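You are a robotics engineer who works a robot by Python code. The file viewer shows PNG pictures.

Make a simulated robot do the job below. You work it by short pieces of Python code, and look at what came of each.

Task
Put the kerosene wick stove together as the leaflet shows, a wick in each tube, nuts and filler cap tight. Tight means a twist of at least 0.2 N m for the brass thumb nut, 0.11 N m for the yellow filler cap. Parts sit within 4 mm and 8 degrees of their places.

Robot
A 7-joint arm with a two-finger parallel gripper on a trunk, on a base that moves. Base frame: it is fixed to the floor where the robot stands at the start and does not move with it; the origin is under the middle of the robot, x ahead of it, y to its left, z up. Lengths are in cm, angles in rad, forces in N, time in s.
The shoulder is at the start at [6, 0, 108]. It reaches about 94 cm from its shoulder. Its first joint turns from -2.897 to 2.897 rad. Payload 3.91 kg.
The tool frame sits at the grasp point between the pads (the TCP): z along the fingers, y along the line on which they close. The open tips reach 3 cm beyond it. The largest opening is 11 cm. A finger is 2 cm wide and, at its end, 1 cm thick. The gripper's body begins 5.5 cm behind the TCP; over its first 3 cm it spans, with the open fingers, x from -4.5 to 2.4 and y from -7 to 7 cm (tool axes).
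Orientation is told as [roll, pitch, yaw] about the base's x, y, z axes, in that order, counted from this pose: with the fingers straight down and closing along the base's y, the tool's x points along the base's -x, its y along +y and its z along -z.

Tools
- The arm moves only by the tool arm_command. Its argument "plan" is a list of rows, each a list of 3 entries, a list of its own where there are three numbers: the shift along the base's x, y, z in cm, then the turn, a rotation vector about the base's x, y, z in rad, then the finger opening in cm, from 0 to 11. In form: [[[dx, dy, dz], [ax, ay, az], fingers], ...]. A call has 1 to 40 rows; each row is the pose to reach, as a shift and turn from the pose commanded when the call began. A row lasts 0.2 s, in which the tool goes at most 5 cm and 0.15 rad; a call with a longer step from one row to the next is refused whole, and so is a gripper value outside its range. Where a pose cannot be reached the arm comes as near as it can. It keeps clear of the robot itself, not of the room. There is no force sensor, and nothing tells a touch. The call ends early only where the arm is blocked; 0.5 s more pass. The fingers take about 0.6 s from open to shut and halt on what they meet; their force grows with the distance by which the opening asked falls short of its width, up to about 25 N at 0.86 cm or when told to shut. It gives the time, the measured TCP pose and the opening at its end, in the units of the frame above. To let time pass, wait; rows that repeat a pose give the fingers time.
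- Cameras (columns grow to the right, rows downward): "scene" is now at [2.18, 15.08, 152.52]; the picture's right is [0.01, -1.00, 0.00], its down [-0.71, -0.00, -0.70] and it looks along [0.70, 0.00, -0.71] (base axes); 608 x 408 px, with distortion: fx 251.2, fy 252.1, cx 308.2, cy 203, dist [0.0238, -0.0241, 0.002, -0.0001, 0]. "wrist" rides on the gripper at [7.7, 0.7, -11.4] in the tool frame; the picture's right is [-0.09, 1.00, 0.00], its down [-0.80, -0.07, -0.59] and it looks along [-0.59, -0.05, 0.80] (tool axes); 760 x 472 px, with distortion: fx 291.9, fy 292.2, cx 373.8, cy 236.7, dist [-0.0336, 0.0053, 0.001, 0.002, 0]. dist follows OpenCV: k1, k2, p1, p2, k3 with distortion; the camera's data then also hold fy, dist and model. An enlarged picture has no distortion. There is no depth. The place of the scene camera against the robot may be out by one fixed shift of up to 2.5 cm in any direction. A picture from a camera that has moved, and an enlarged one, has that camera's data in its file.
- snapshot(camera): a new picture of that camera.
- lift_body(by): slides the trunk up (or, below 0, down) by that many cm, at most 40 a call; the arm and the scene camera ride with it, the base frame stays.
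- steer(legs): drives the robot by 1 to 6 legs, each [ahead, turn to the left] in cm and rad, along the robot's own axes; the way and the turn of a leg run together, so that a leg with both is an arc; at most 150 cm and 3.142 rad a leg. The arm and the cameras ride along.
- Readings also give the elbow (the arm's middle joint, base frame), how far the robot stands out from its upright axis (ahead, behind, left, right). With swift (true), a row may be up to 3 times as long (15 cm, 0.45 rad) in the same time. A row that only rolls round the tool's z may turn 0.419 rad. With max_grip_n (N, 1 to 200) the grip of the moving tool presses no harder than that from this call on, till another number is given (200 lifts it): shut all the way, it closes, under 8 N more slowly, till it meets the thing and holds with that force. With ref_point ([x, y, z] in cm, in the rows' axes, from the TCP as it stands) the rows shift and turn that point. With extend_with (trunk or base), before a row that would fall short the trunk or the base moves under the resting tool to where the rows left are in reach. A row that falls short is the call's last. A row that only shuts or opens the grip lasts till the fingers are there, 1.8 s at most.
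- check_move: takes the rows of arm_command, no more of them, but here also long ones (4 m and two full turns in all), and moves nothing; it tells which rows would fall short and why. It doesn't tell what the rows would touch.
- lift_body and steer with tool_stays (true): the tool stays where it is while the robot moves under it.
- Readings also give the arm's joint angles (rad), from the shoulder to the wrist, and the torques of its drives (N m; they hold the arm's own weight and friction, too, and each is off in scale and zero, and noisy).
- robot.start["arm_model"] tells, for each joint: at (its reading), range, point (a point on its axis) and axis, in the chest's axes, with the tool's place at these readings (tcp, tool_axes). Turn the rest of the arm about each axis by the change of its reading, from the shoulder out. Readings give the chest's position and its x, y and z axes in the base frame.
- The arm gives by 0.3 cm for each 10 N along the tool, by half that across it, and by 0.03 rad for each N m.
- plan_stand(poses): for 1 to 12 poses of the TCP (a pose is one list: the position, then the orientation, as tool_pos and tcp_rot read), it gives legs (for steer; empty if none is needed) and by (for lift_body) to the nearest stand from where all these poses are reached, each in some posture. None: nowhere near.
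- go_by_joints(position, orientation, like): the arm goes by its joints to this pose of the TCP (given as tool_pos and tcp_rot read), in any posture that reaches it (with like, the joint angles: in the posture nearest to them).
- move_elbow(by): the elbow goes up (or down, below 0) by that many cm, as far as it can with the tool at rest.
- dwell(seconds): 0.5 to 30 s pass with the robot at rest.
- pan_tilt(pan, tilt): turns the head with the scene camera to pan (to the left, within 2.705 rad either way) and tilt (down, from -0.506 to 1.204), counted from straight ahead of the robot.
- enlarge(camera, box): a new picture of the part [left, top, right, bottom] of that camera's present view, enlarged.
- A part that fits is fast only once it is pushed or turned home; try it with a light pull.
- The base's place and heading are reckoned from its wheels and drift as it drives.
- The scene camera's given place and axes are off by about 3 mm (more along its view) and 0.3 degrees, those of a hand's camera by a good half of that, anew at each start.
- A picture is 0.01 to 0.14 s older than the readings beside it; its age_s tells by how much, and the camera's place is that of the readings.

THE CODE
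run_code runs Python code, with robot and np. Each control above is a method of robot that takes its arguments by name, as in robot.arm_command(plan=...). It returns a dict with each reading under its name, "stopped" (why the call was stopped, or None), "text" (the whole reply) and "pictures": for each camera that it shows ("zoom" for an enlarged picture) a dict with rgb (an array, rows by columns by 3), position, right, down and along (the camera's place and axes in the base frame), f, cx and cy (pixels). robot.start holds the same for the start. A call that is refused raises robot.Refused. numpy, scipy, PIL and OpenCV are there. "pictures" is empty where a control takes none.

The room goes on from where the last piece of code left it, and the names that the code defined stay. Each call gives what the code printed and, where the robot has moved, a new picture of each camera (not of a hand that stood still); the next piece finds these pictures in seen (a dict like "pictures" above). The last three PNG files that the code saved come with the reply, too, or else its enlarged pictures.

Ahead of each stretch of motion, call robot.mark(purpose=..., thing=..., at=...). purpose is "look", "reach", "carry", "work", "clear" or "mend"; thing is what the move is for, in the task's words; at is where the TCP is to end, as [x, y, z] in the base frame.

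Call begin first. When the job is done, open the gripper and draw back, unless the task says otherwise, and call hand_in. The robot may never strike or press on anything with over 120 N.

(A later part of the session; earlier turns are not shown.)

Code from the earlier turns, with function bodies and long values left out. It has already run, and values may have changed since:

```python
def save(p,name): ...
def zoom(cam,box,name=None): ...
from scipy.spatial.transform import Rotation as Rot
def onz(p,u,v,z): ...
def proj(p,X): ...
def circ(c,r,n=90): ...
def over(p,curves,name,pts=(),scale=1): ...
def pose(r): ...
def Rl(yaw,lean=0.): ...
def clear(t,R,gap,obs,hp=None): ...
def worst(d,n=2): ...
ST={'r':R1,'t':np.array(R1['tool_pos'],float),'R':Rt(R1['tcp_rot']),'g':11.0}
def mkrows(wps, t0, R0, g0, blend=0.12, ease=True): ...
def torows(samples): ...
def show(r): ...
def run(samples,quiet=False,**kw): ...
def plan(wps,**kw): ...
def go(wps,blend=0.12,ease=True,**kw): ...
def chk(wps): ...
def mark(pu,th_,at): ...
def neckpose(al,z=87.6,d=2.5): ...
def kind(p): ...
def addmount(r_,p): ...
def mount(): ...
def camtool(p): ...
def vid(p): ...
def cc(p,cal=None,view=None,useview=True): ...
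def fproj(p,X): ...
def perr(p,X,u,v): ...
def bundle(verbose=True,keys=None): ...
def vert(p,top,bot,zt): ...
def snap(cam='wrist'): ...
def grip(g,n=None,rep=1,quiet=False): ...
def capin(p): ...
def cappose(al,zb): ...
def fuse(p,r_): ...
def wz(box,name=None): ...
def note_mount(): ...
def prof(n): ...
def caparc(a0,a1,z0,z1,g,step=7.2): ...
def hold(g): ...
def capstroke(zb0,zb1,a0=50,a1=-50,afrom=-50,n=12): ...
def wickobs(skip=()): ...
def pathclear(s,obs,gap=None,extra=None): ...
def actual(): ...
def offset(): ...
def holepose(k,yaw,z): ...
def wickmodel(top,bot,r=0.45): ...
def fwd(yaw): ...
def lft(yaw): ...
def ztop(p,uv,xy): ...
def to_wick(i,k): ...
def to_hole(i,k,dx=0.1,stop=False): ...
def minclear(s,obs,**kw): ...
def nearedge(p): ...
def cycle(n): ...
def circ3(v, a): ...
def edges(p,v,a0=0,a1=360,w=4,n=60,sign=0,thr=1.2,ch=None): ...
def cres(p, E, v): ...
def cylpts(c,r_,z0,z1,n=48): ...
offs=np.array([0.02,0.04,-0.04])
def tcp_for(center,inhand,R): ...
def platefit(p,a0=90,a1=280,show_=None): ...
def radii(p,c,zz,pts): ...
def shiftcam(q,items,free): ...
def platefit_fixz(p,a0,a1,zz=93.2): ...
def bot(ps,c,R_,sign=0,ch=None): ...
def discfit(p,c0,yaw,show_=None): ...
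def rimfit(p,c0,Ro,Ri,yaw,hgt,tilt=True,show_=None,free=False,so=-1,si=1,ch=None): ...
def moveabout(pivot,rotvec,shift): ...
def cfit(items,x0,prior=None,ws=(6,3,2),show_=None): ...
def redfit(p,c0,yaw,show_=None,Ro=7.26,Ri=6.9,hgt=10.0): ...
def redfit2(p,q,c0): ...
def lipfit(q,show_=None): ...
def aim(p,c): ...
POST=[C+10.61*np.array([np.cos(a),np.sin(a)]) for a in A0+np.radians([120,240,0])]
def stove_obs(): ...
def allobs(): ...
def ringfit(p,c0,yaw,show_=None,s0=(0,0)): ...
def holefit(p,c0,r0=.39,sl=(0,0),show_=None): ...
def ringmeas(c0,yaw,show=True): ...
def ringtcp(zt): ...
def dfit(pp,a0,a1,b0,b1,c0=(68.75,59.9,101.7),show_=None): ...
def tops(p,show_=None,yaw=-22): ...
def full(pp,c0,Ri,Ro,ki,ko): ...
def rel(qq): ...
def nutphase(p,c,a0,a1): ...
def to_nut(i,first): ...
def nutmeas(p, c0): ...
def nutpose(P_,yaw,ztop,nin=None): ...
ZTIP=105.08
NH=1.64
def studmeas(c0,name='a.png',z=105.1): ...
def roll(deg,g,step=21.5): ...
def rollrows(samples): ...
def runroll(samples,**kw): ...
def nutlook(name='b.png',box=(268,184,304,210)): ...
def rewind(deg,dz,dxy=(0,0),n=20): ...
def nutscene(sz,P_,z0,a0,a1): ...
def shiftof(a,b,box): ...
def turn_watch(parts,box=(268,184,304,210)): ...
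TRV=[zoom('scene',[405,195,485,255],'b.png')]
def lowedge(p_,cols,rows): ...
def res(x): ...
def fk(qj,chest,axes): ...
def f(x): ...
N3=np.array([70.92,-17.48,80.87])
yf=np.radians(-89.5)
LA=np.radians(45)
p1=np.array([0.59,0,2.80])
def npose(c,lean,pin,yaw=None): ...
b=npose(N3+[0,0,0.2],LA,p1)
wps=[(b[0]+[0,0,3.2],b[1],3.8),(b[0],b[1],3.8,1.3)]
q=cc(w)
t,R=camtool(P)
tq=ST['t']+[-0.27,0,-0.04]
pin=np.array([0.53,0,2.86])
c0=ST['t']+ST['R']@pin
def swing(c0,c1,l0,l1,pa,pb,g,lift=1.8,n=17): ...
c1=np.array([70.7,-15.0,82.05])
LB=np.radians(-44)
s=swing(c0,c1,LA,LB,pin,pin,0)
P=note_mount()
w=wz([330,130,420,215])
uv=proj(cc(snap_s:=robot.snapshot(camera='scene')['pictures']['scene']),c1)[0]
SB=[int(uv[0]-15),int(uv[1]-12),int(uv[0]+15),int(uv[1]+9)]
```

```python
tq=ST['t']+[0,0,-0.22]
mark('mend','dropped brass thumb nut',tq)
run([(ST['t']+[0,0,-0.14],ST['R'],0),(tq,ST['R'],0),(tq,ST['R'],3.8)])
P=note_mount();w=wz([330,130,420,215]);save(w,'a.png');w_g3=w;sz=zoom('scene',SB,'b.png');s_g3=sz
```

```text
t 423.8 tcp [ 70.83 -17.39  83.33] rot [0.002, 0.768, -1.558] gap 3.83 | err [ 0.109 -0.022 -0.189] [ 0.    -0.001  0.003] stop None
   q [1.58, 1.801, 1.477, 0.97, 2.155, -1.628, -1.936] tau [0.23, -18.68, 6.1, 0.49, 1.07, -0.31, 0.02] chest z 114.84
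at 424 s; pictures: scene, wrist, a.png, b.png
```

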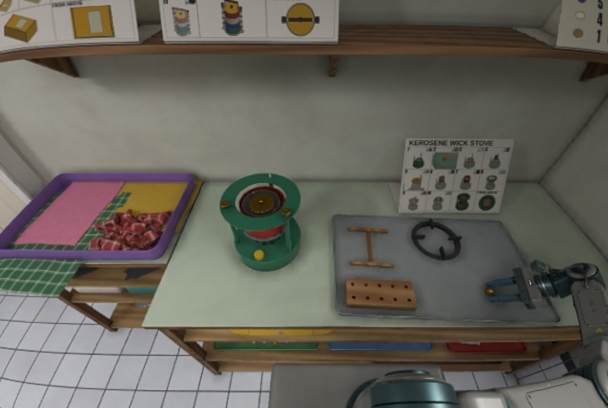

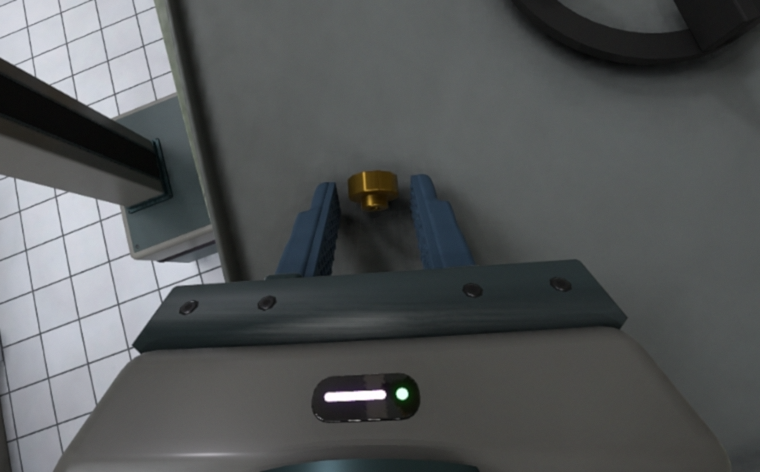

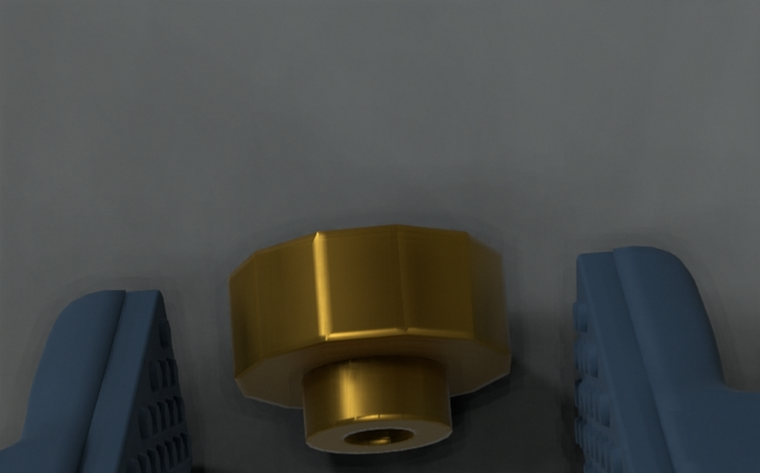

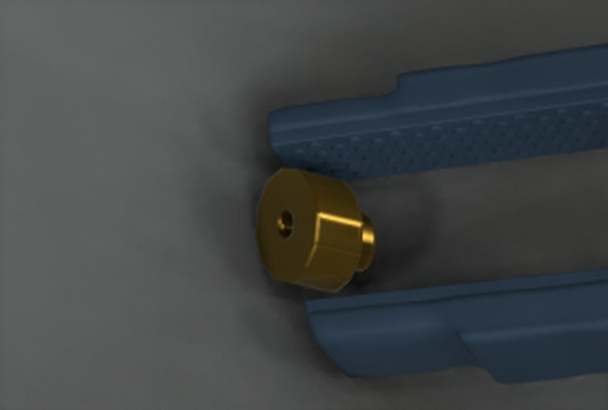

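```python
c0=ST['t']+ST['R']@pin;c1=np.array([70.8,-15.05,81.85]);p2=np.array([-0.08,0,2.5])
s=swing(c0,c1,LB,LA,pin,p2,4.2,lift=2.2)
mark('mend','dropped brass thumb nut',s[-1][0])
run(s)
P=note_mount();w=wz([330,150,420,235]);w_g4=w
q=cc(w);t,R=camtool(P);cn=t+R@p2
def circv(c,r_,ax):
    ax=np.array(ax,float);e1=np.cross(ax,[0,0,1.]);e1/=np.linalg.norm(e1);e2=np.cross(ax,e1);a=np.radians(np.arange(15,376,30))
    return c+r_*(np.outer(np.cos(a),e1)+np.outer(np.sin(a),e2))
over(q,[circv(cn-0.5*fwd(yf),1.343,fwd(yf))],'a.png',pts=[cn-0.5*fwd(yf)])
```

```text
t 427.6 tcp [ 70.84 -13.17  83.47] rot [0.001, -0.78, -1.562] gap 4.23 | err [ 0.056  0.056 -0.091] [ 0.005 -0.001  0.001] stop None
   q [1.328, 1.395, 0.942, 1.838, 1.033, -1.51, -0.642] tau [-0.22, -16.09, 5.73, -1.14, -0.85, -0.6, 0.1] chest z 114.76
at 428 s; pictures: scene, wrist, a.png
```

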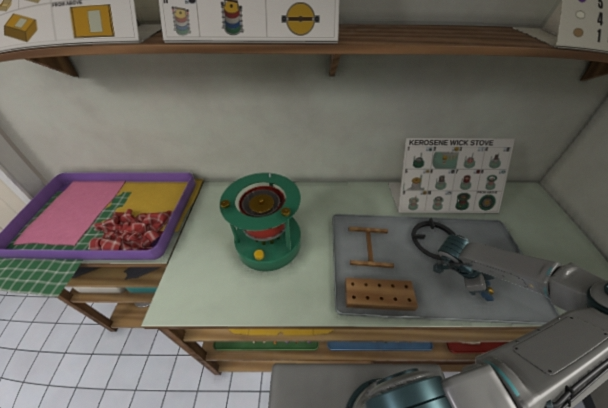

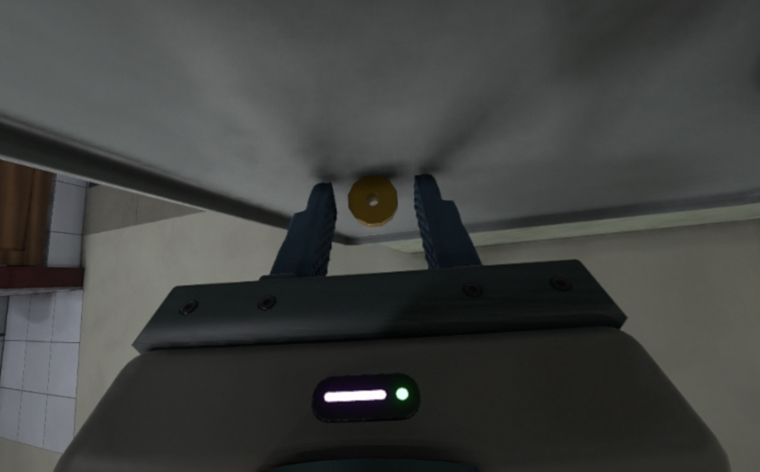

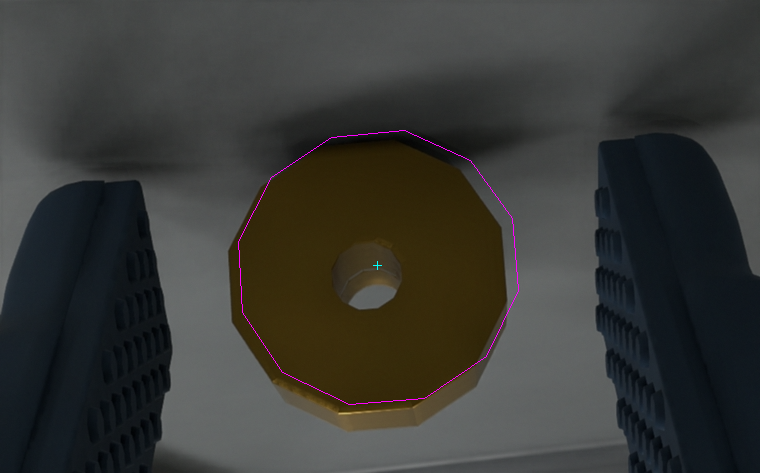

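```python
tq=ST['t']+[-0.1,0,0]
mark('mend','dropped brass thumb nut',tq)
run([(tq,ST['R'],0)],max_grip_n=20)
assert 2.45<ST['r']['finger_gap']<2.7
pin=np.array([-0.14,0,2.44]);c0=ST['t']+ST['R']@pin;c1=np.array([70.6,-14.5,81.85])
s=swing(c0,c1,LA,-LA,pin,pin,0)
mark('mend','dropped brass thumb nut',s[-1][0])
run(s)
P=note_mount();w=wz([330,150,420,235]);save(w,'a.png');w_g5=w;sz=zoom('scene',SB,'b.png')
```

```text
t 428.4 tcp [ 70.8  -13.12  83.45] rot [0.001, -0.78, -1.56] gap 2.56 | err [ 0.116  0.106 -0.111] [ 0.005 -0.001  0.003] stop None
   q [1.326, 1.393, 0.941, 1.84, 1.033, -1.51, -0.639] tau [-0.2, -15.88, 5.91, -0.96, -0.59, -0.62, 0.04] chest z 114.76
t 432.1 tcp [ 70.68 -16.05  83.66] rot [0.006, 0.784, -1.554] gap 2.54 | err [ 0.066  0.076 -0.014] [-0.001 -0.004  0.004] stop None
   q [1.597, 1.784, 1.438, 1.03, 2.206, -1.595, -1.918] tau [0.16, -18.71, 6.15, 0.39, 1.08, -0.23, 0.05] chest z 114.72
at 432 s; pictures: scene, wrist, a.png, b.png
```

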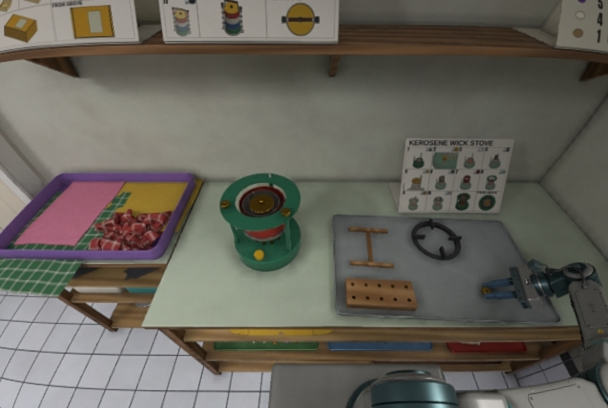

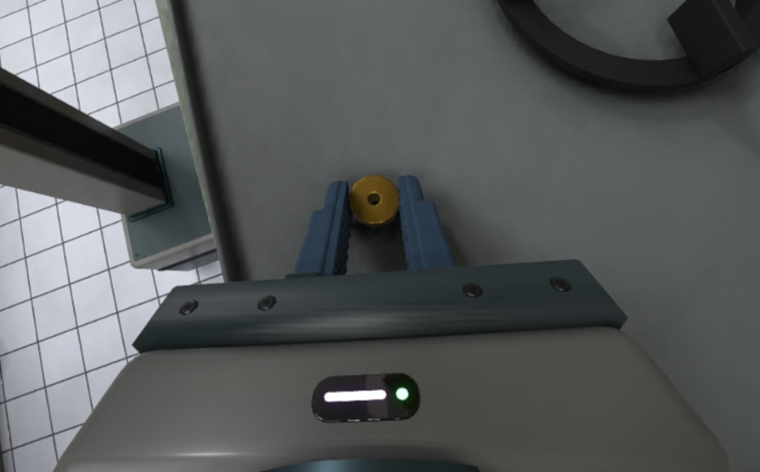

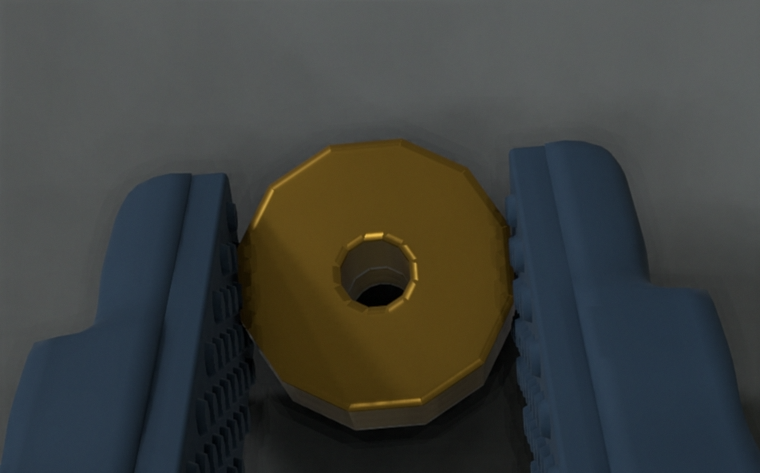

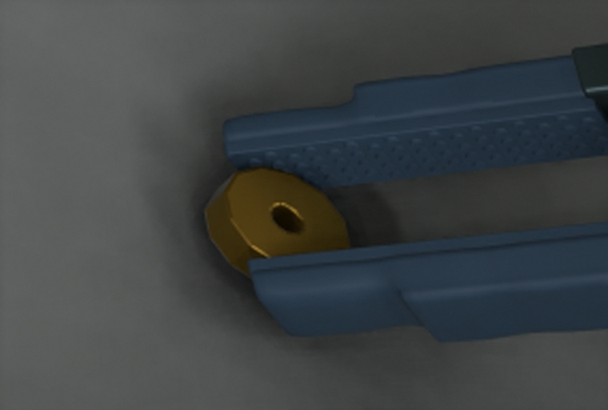

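```python
tq=ST['t']+[0,0,-0.29]
mark('mend','dropped brass thumb nut',tq)
run([(ST['t']+[0,0,-0.2],ST['R'],0),(tq,ST['R'],0),(tq,ST['R'],3.8)])
w=wz([330,150,420,235]);save(w,'c.png');sz=zoom('scene',SB,'b.png')
t,R=pose(ST['r']);cm=t+R@pin;print(cm)
c0=ST['t']+ST['R']@pin;p3=np.array([0,0,2.4]);c1=np.array([cm[0]-0.05,cm[1]-0.04,81.59])
s=swing(c0,c1,-LA,0,pin,p3,3.8,lift=0.7,n=11)
mark('mend','dropped brass thumb nut',s[-1][0])
run(s)
P=note_mount();w=wz([320,150,430,240]);m=nutmeas(w,np.r_[cm[:2],82.02]);print(m);save(w,'a.png')
```

```text
t 433.0 tcp [ 70.7  -16.06  83.39] rot [0.006, 0.789, -1.554] gap 3.73 | err [0.086 0.066 0.006] [ 0.004 -0.004  0.004] stop None
   q [1.593, 1.789, 1.436, 1.018, 2.204, -1.597, -1.925] tau [0.07, -18.71, 5.91, 0.63, 0.82, -0.13, 0.07] chest z 114.72
[ 70.687 -14.427  81.572]
t 435.5 tcp [ 70.75 -14.48  83.85] rot [0.002, 0.002, -1.56] gap 3.73 | err [ 0.113 -0.013 -0.14 ] [ 0.002 -0.002  0.002] stop None
   q [1.618, 1.482, 1.21, 1.632, 1.644, -1.203, -1.309] tau [0.05, -16.33, 7.29, -0.88, -0.07, 0.08, -0.01] chest z 114.6
(array([ 70.646, -14.45 ,  82.02 ]), array([-0.007, -0.078,  1.855]), np.float64(1.2675952448438168), np.float64(0.5163139438337936), np.float64(0.004588085084725635))
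at 436 s; pictures: scene, wrist, c.png, b.png, a.png
```

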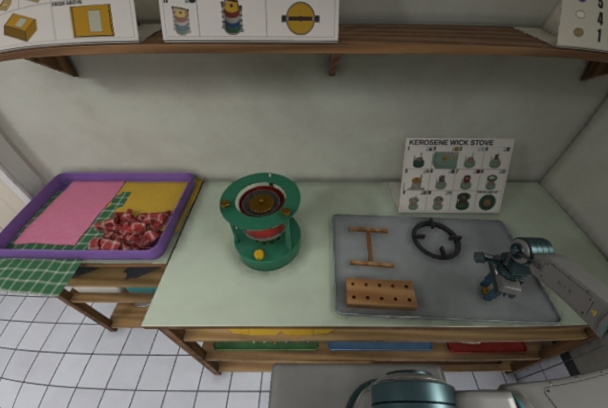

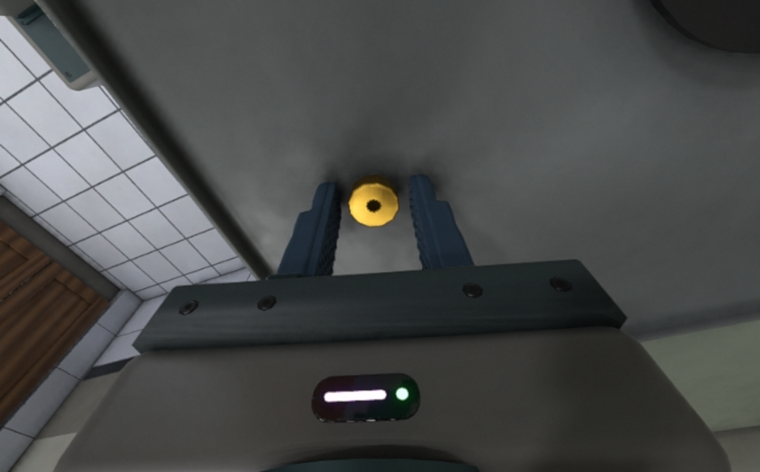

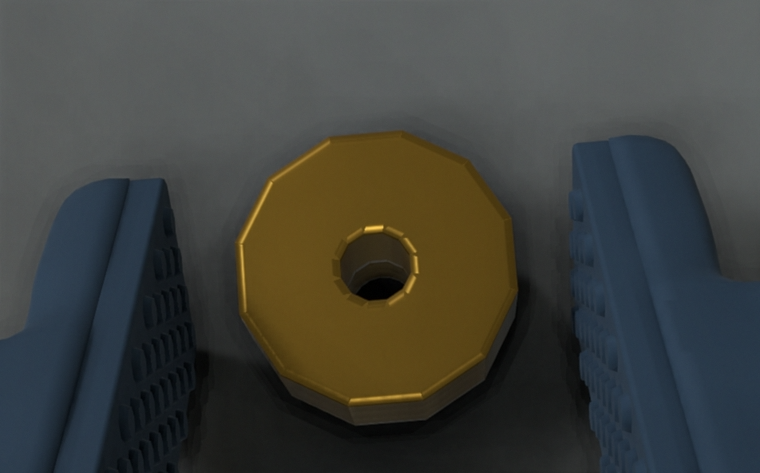

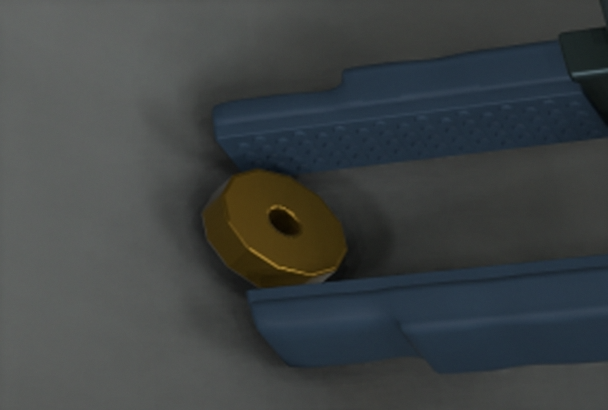

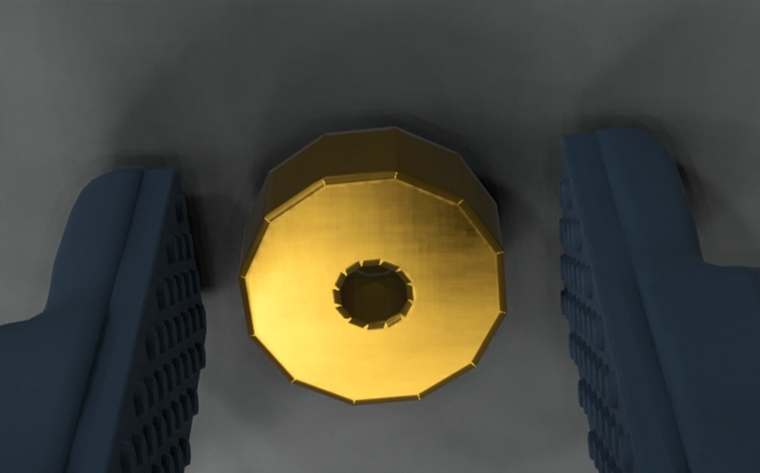

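```python
mark('reach','third brass thumb nut',ST['t'])
grip(0,20)
assert 2.45<ST['r']['finger_gap']<2.7
P=note_mount();w=wz([320,150,430,240]);m=nutmeas(w,np.r_[cm[:2],82.02]);print(m);TRV.append(P)
NIN=np.array([0.0,-0.01,1.86])
k=2;ys=0.8
t1,R1=nutpose(POST[k],ys,ZTIP+NH+2.85);t1=t1-offs;p0=ST['t'];R0=ST['R']
wps=[(p0+[0,0,4],R0,0,2.5),(p0+[0,7,12],Rl(-1.25),0),(np.array([76,38,111.6]),Rl(0.3),0),(t1+[-0.4,-4,0.2],Rl(0.74),0),(t1,R1,0,2.2)]
s=plan(wps);print(len(s),t1,minclear(s,allobs(),gap=2.6,extra=cylpts([0,0],1.33,1.9,3.6)))
rr=robot.check_move(plan=torows(s));print(rr['text'])
assert 'every row' in rr['text']
mark('carry','third brass thumb nut',t1)
r=run(s);print(r['elbow'])
P=note_mount();w=wz([320,130,430,240],'b.png');t,R=camtool(P);m=nutmeas(w,t+R@NIN);print(m,t)
pz=wz([350,140,400,180]);save(pz,'a.png')
```

```text
t 436.3 tcp [ 70.76 -14.5   83.83] rot [0.002, 0.002, -1.56] gap 2.56 | err [ 0.123 -0.033 -0.16 ] [ 0.002 -0.002  0.002] stop None
   q [1.618, 1.484, 1.208, 1.632, 1.644, -1.203, -1.309] tau [-0.02, -16.28, 7.07, -0.84, -0.02, -0.02, 0.01] chest z 114.6
(array([ 70.698, -14.446,  82.02 ]), array([ 0.015, -0.038,  1.833]), np.float64(1.2681215307159335), np.float64(0.3031858756286283), np.float64(0.004926766789173809))
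26 [ 79.228  61.04  111.47 ] [('held-stud2', 2.88), ('held-stud2', 2.91), ('held-stud2', 2.97)]
every row is in reach
t 442.0 tcp [ 79.21  61.09 111.34] rot [-0.006, -0.001, 0.802] gap 2.56 | err [-0.018  0.05  -0.13 ] [-0.003 -0.005  0.002] stop None
   q [-0.096, 1.288, 1.473, 0.637, 1.813, -1.738, -2.918] tau [0.09, -21.02, 4.26, -1.56, -0.17, 0.05, 0.02] chest z 114.8
[58.6, 33.34, 125.37]
(array([ 79.322,  61.113, 109.467]), array([-0.025, -0.038,  1.86 ]), np.float64(1.303143428850867), np.float64(0.7938298742157954), np.float64(0.00411123095000876)) [ 79.268  61.125 111.327]
at 442 s; pictures: scene, wrist, b.png, a.png
```

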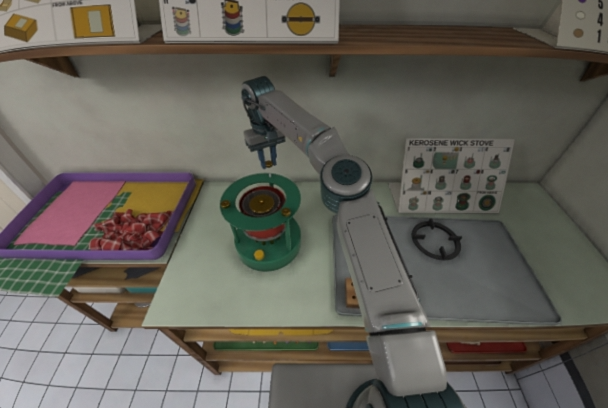

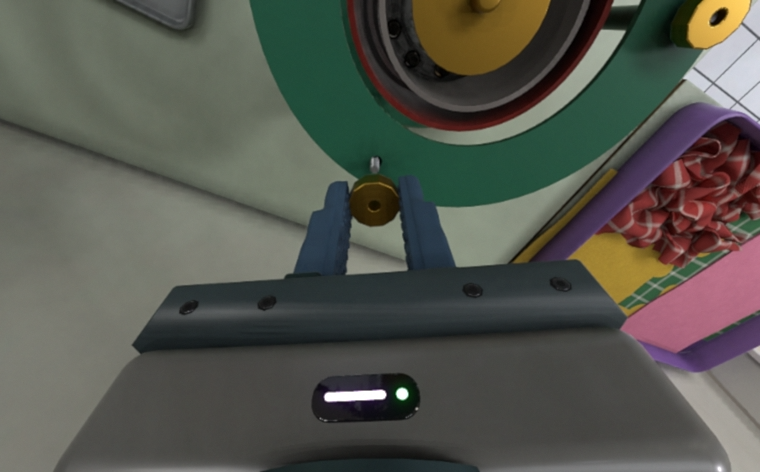

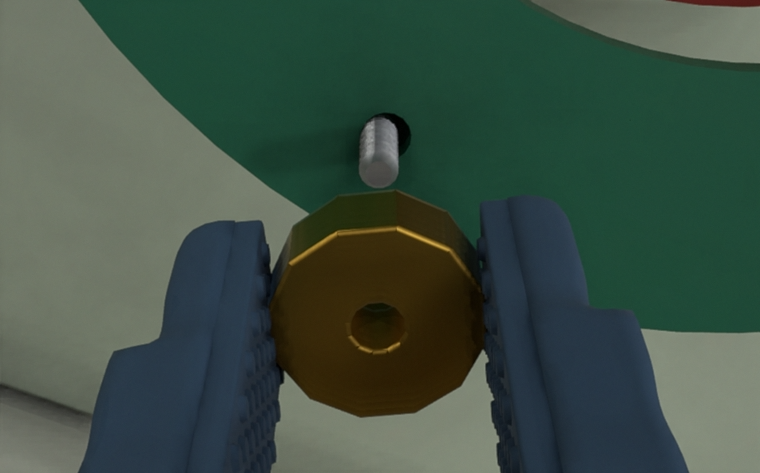

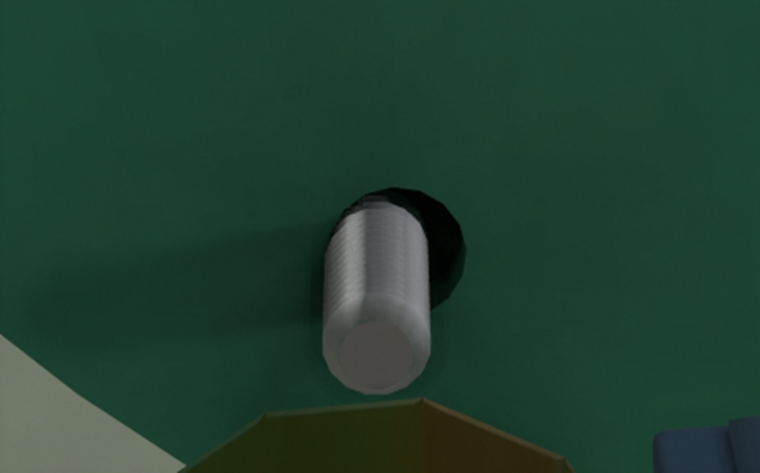

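```python
q=cc(pz);st=onz(q,377,355,105.08);print(st,m[0],st[:2]-m[0][:2])
d=np.r_[0.75*(st[:2]-m[0][:2])+0.25*(POST[2]-(pose(ST['r'])[0]+ST['R']@m[1])[:2]),0];print(d)
assert np.linalg.norm(d)<0.3
p0=ST['t'].copy();p1=p0+d;p1[2]=107.72
mark('carry','third brass thumb nut',p1)
go([(np.r_[p1[:2],109.15],R1,0,1.6),(p1,R1,0,0.5)])
uv=proj(cc(robot.snapshot(camera='scene')['pictures']['scene']),[*POST[2],105])[0];BOX=(int(uv[0]-16),int(uv[1]-13),int(uv[0]+16),int(uv[1]+11))
m,w,sz=nutlook(box=BOX)
r=robot.check_move(plan=[[[0,0,-0.3],[0,0,-np.radians(a)],0] for a in (80,160,240,330)]);print(r['text'])
```

```text
[ 79.294  61.119 105.08 ] [ 79.322  61.113 109.467] [-0.028  0.007]
[-0.021  0.003  0.   ]
t 443.5 tcp [ 79.14  61.03 107.62] rot [0.002, 0.002, 0.802] gap 2.56 | err [-0.067 -0.012 -0.1  ] [-0.     0.003  0.002] stop None
   q [-0.059, 1.332, 1.463, 0.716, 1.81, -1.682, -2.88] tau [0.33, -20.24, 4.65, -1.8, -0.46, -0.27, -0.01] chest z 114.78
   nut [ 79.194  61.051 105.784] [-0.016 -0.029  1.86 ] phase 0.7
every row is in reach
at 444 s; pictures: scene, wrist, a.png, b.png
```

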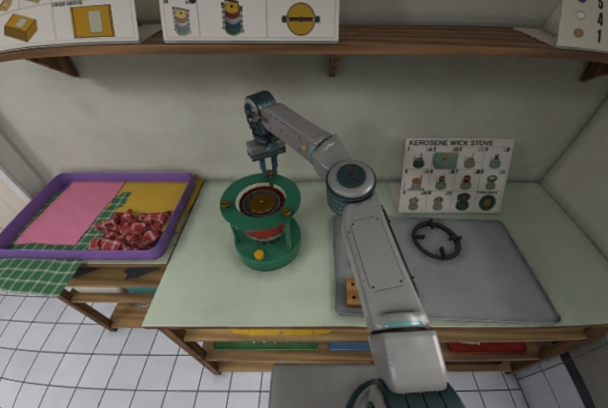

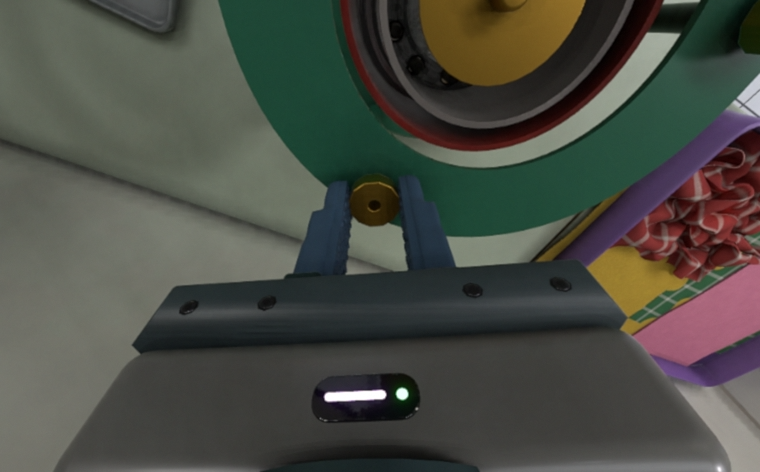

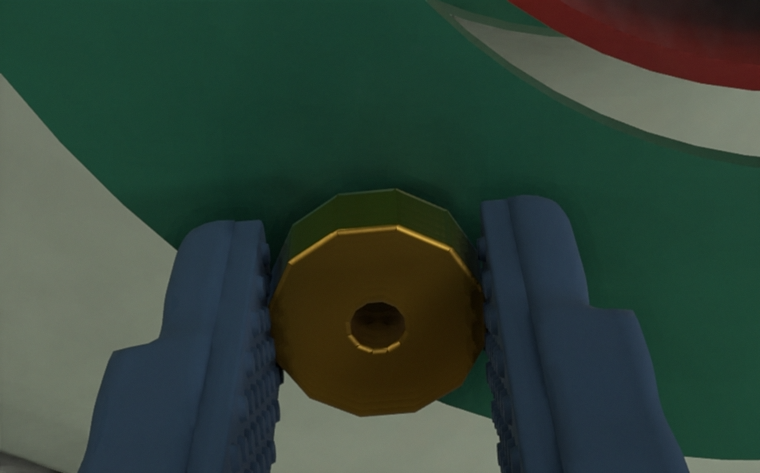

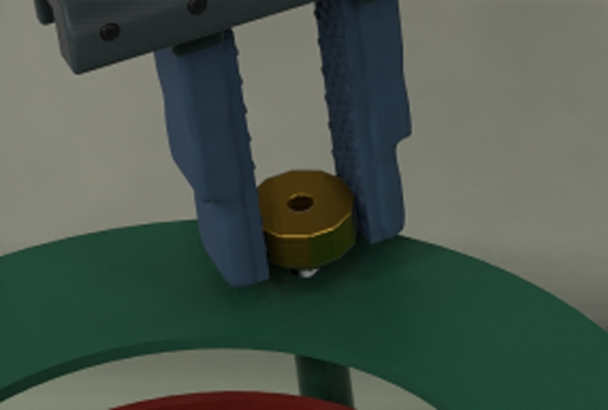

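```python
mark('work','third brass thumb nut',ST['t']-[0,0,0.45])
YW=[ys]
tk=ST['t'].copy();ST['t']=tk-[0,0,0.18];s=roll(-330,0);ST['t']=tk
s=[(s[0][0],R1,0)]+s
r=runroll(s);m,w,sz=nutlook(box=BOX)
assert abs(m[3])<3 and r['joint torques'][6]<0.2 and not r['stopped']
rewind(330,0.05);m,w,sz=nutlook('c.png',box=BOX)
assert abs(m[3])<4 and abs(m[1][0])<0.3
r=runroll(roll(-330,0));m,w,sz=nutlook(box=BOX)
```

```text
t 447.7 tcp [ 79.08  61.09 107.61] rot [-0.002, 0.003, 1.324] gap 2.56 | err [-0.127  0.048  0.07 ] [-0.003 -0.001  0.   ] stop None
   q [-0.091, 1.23, 1.152, 0.714, 2.103, -1.576, 2.836] tau [0.9, -19.87, 3.59, -2.98, -0.46, 0.57, 0.01] chest z 114.83
   room [0.175, -5.76]
   nut [ 79.171  61.142 105.724] [-0.024 -0.03   1.86 ] phase 0.8
t 452.6 tcp [ 79.34  61.06 107.41] rot [0.003, 0.002, 0.802] gap 2.55 | err [ 0.133  0.018 -0.08 ] [0.001 0.004 0.002] stop None
   q [-0.056, 1.349, 1.496, 0.719, 1.777, -1.688, -2.878] tau [1.25, -20.68, 4.17, -1.68, -0.57, -0.46, 0.08] chest z 114.97
   room [5.934, 0.0]
   nut [ 79.413  61.105 105.57 ] [-0.03  -0.036  1.86 ] phase 0.2
t 456.6 tcp [ 79.27  61.14 107.2 ] rot [0.004, -0.001, 1.324] gap 2.56 | err [ 0.063  0.098 -0.29 ] [0.002 0.004 0.   ] stop None
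   q [-0.093, 1.229, 1.134, 0.714, 2.122, -1.566, 2.833] tau [0.46, -21.71, 4.27, -3.88, -0.46, 0.65, 0.06] chest z 114.74
   room [0.175, -5.76]
   nut [ 79.331  61.201 105.355] [-0.048 -0.036  1.86 ] phase 0.8
at 457 s; pictures: scene, wrist, c.png, a.png, b.png
```

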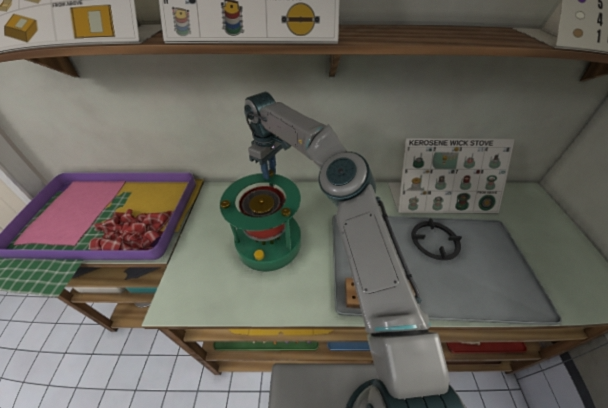

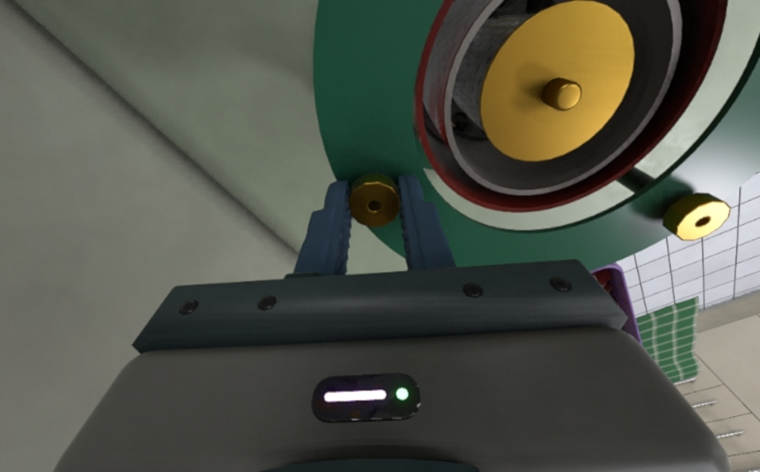

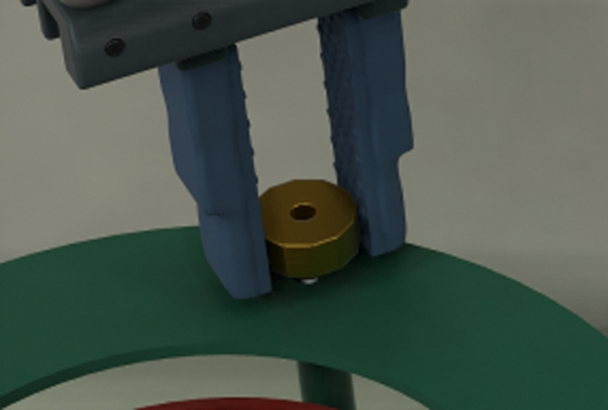

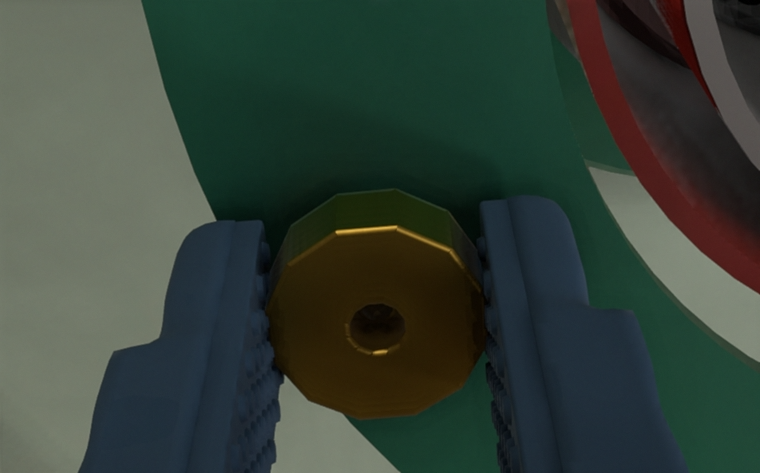

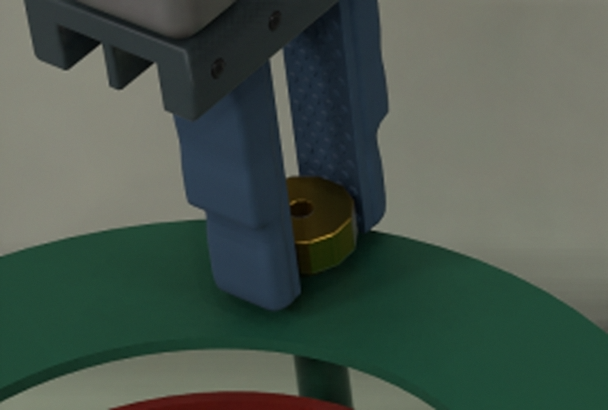

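```python
rewind(330,0.1);m,w,sz=nutlook('c.png',box=BOX)
assert abs(m[3])<4 and abs(m[1][0])<0.3
r=runroll(roll(-330,0));m,w,sz=nutlook(box=BOX)
assert abs(m[3])<3 and r['joint torques'][6]<0.2
rewind(330,0.08);m,w,sz=nutlook('c.png',box=BOX)
assert abs(m[3])<4 and abs(m[1][0])<0.3
turn_watch([330],box=BOX)
```

```text
t 462.4 tcp [ 79.31  61.11 107.18] rot [0.0, 0.003, 0.806] gap 2.56 | err [ 0.103  0.068 -0.21 ] [-0.002  0.002  0.006] stop None
   q [-0.061, 1.34, 1.473, 0.714, 1.794, -1.684, -2.882] tau [-0.06, -22.05, 5.31, -1.54, -0.18, 0.28, 0.04] chest z 114.76
   room [5.934, 0.0]
   nut [ 79.416  61.161 105.364] [-0.062 -0.04   1.86 ] phase 0.1
t 466.4 tcp [ 79.27  61.19 107.25] rot [0.002, 0.006, 1.322] gap 2.56 | err [ 0.063  0.148 -0.14 ] [-0.005  0.003 -0.002] stop None
   q [-0.089, 1.239, 1.164, 0.716, 2.087, -1.576, 2.843] tau [0.05, -23.41, 5.15, -3.86, -0.3, 0.8, 0.07] chest z 114.96
   room [0.175, -5.76]
   nut [ 79.375  61.265 105.378] [-0.062 -0.037  1.86 ] phase 0.4
t 471.3 tcp [ 79.28  61.17 107.21] rot [0.003, 0.0, 0.806] gap 2.54 | err [ 0.073  0.128 -0.1  ] [0.002 0.002 0.006] stop None
   q [-0.054, 1.347, 1.492, 0.724, 1.78, -1.686, -2.876] tau [0.29, -21.76, 5.11, -1.18, -0.19, 0.13, 0.01] chest z 114.84
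   room [5.934, 0.0]
   nut [ 79.357  61.185 105.378] [-0.044 -0.037  1.86 ] phase 0.1
t 475.4 tcp [ 79.22  61.09 107.19] rot [0.003, 0.001, 1.323] gap 2.57 | err [ 0.013  0.048 -0.12 ] [-0.     0.003 -0.001] stop None
   q [-0.084, 1.236, 1.164, 0.724, 2.094, -1.569, 2.843] tau [2.14, -22.5, 4.59, -3.83, -0.93, 0.67, 0.07] chest z 114.66
   room [0.175, -5.76]
   nut [ 79.324  61.165 105.329] [-0.056 -0.036  1.86 ] phase 0.3
free after 330
at 475 s; pictures: scene, wrist, c.png, a.png, b.png
```

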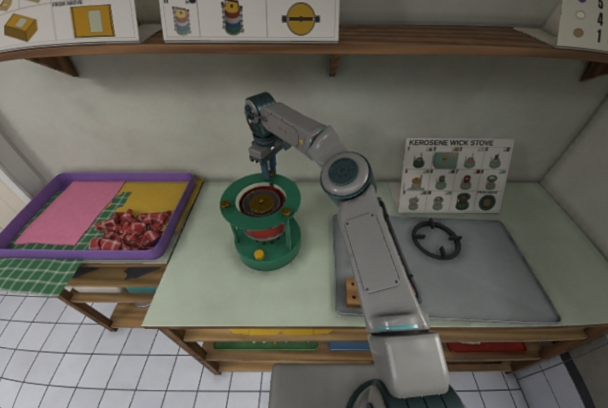

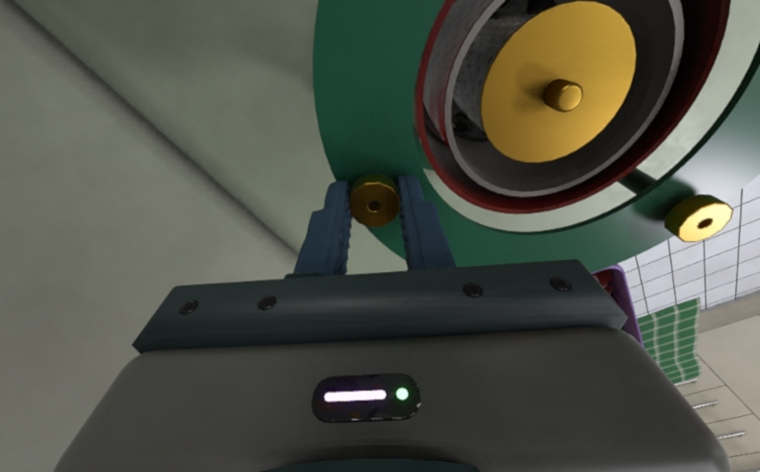

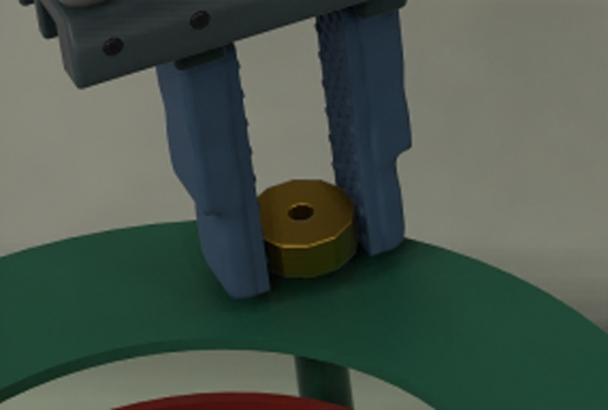

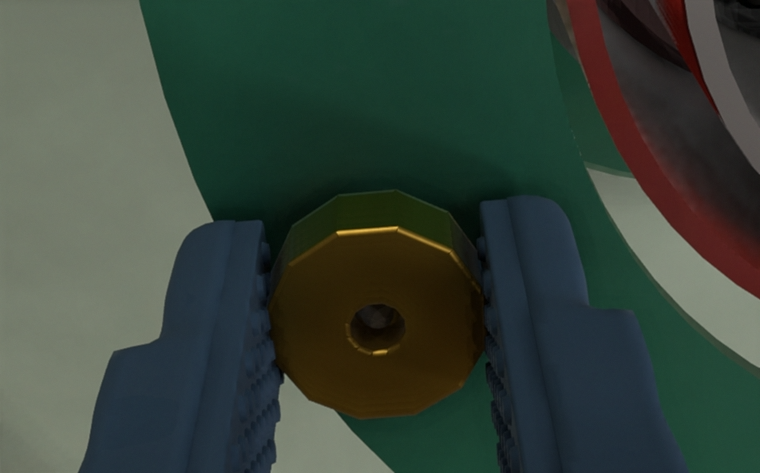

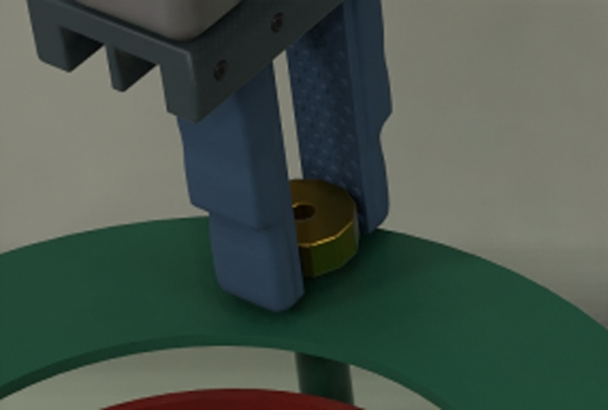

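```python
rewind(330,0.05,n=25);m,w,sz=nutlook('c.png',box=BOX)
assert abs(m[3])<4 and abs(m[1][0])<0.3
turn_watch([135,20,20,20,40,40,40],box=BOX)
```

```text
t 480.3 tcp [ 79.29  61.15 107.17] rot [-0.001, 0.002, 0.8] gap 2.54 | err [ 0.083  0.108 -0.09 ] [-0.002  0.001  0.   ] stop None
   q [-0.061, 1.333, 1.456, 0.716, 1.813, -1.674, -2.882] tau [0.18, -21.43, 5.13, -0.91, 0.33, -0.3, 0.1] chest z 114.64
   room [5.934, 0.0]
   nut [ 79.304  61.114 105.33 ] [ 0.086 -0.037  1.86 ] phase -0.1
t 482.5 tcp [ 79.2   60.9  107.21] rot [-0.003, -0.002, -1.548] gap 2.55 | err [-0.007 -0.142 -0.05 ] [-0.002  0.003  0.008] stop None
   q [-0.056, 1.306, 1.375, 0.735, 1.892, -1.642, -0.529] tau [-2.69, -22.25, 5.78, -2.01, 0.15, 1.41, 0.3] chest z 115.01
   room [3.491, -2.443]
   nut [ 79.122  60.992 105.358] [ 0.043 -0.04   1.86 ] phase 2.1
resistance after 135
at 483 s; pictures: scene, wrist, c.png, a.png, b.png
```

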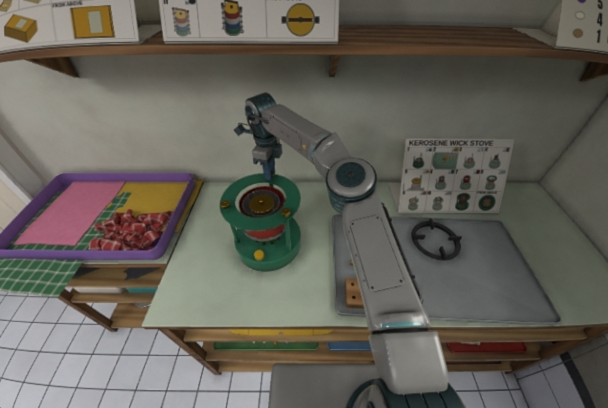

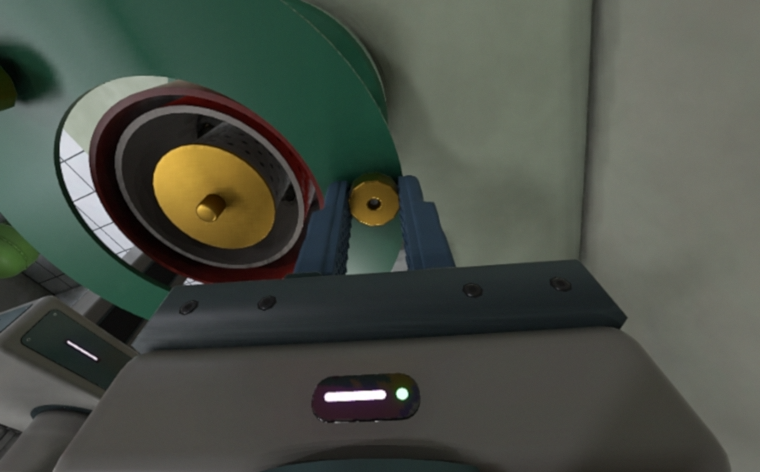

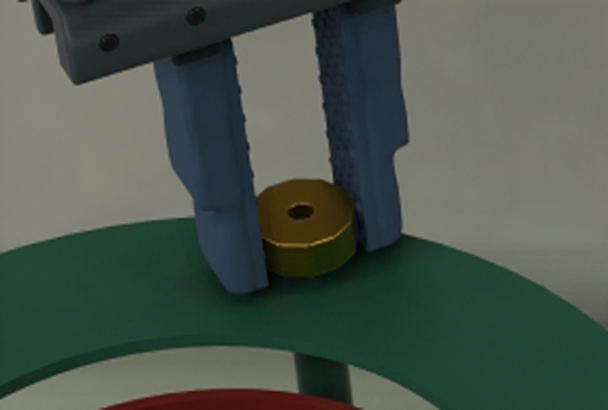

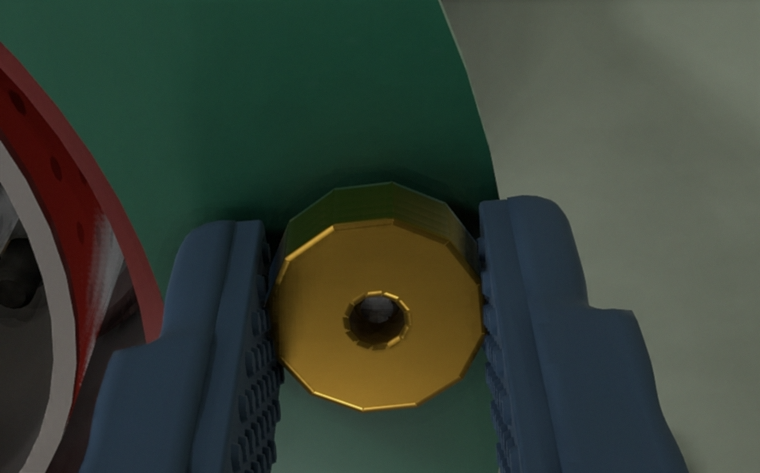

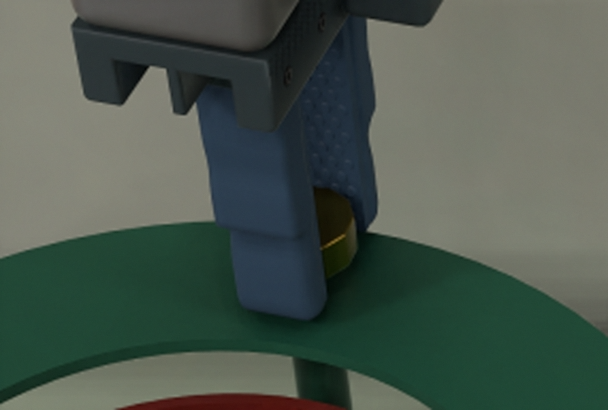

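```python
r=runroll(roll(-7,0));m,w,sz=nutlook(box=BOX)
```

```text
t 483.5 tcp [ 79.19  60.93 107.21] rot [-0.002, -0.001, -1.678] gap 2.55 | err [-0.017 -0.112 -0.05 ] [-0.001  0.002  0.   ] stop None
   q [-0.058, 1.304, 1.367, 0.731, 1.901, -1.639, -0.405] tau [-1.19, -22.19, 5.54, -2.1, -0.01, 1.27, 0.25] chest z 115.01
   room [3.491, -2.618]
   nut [ 79.131  61.026 105.335] [ 0.02  -0.042  1.86 ] phase 3.5
at 483 s; pictures: scene, wrist, a.png, b.png
```

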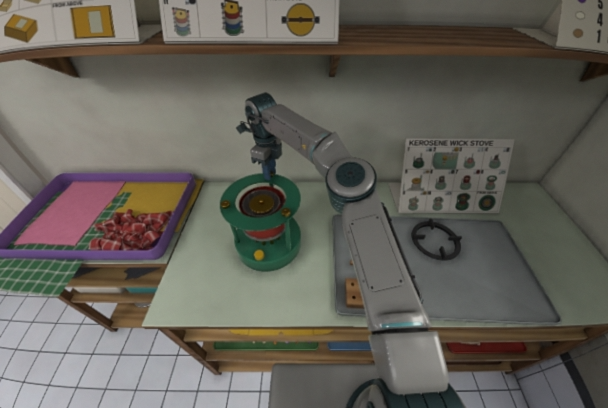

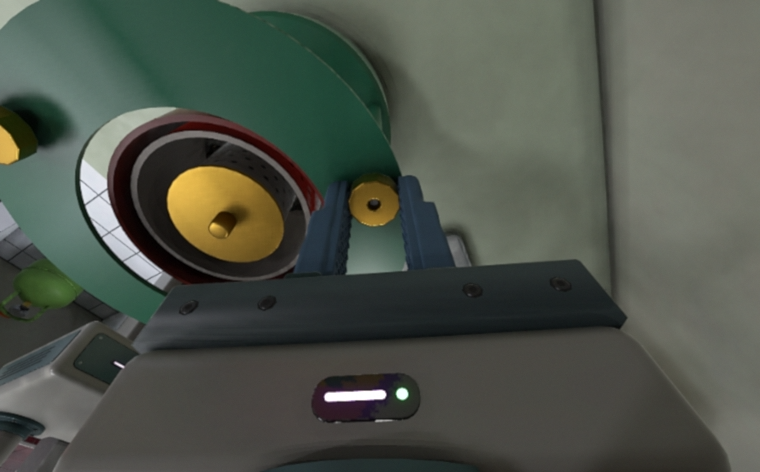

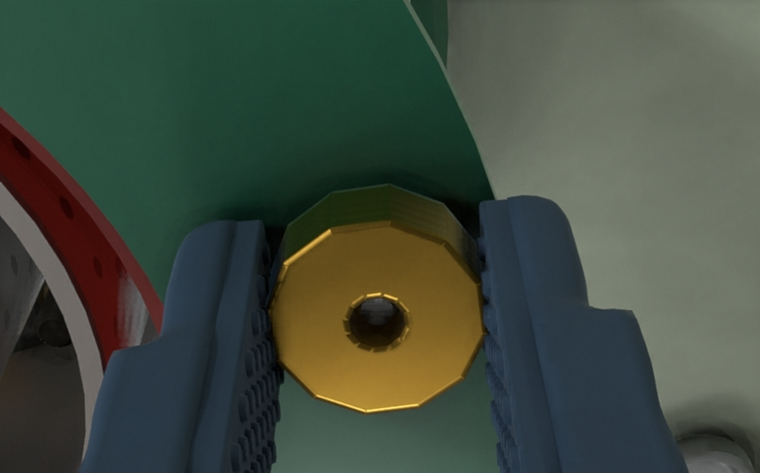

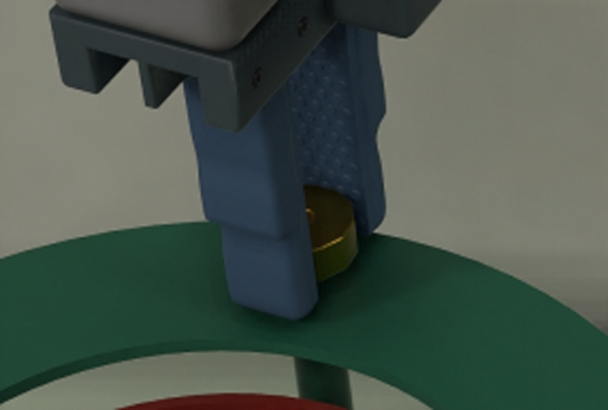

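```python
ph=m[3];tot=0
for i in range(5):
    r=runroll(roll(-14,0));m,w,sz=nutlook(box=BOX)
    slip=(m[3]-ph+8)%30-8;ph=m[3];print('  nut followed by %.1f deg'%(14-slip))
    if slip>9: break
```

```text
t 484.3 tcp [ 79.33  61.09 107.16] rot [0.0, -0.002, -1.922] gap 2.59 | err [ 0.123  0.048 -0.1  ] [-0.002  0.001  0.001] stop None
   q [-0.065, 1.299, 1.349, 0.723, 1.915, -1.634, -0.168] tau [0.12, -21.77, 5.08, -2.25, 0.1, -0.04, 0.17] chest z 114.95
   room [3.142, -2.793]
   nut [ 79.17   61.006 105.331] [-0.192 -0.056  1.86 ] phase 14.4
  nut followed by 3.1 deg
at 484 s; pictures: scene, wrist, a.png, b.png
```

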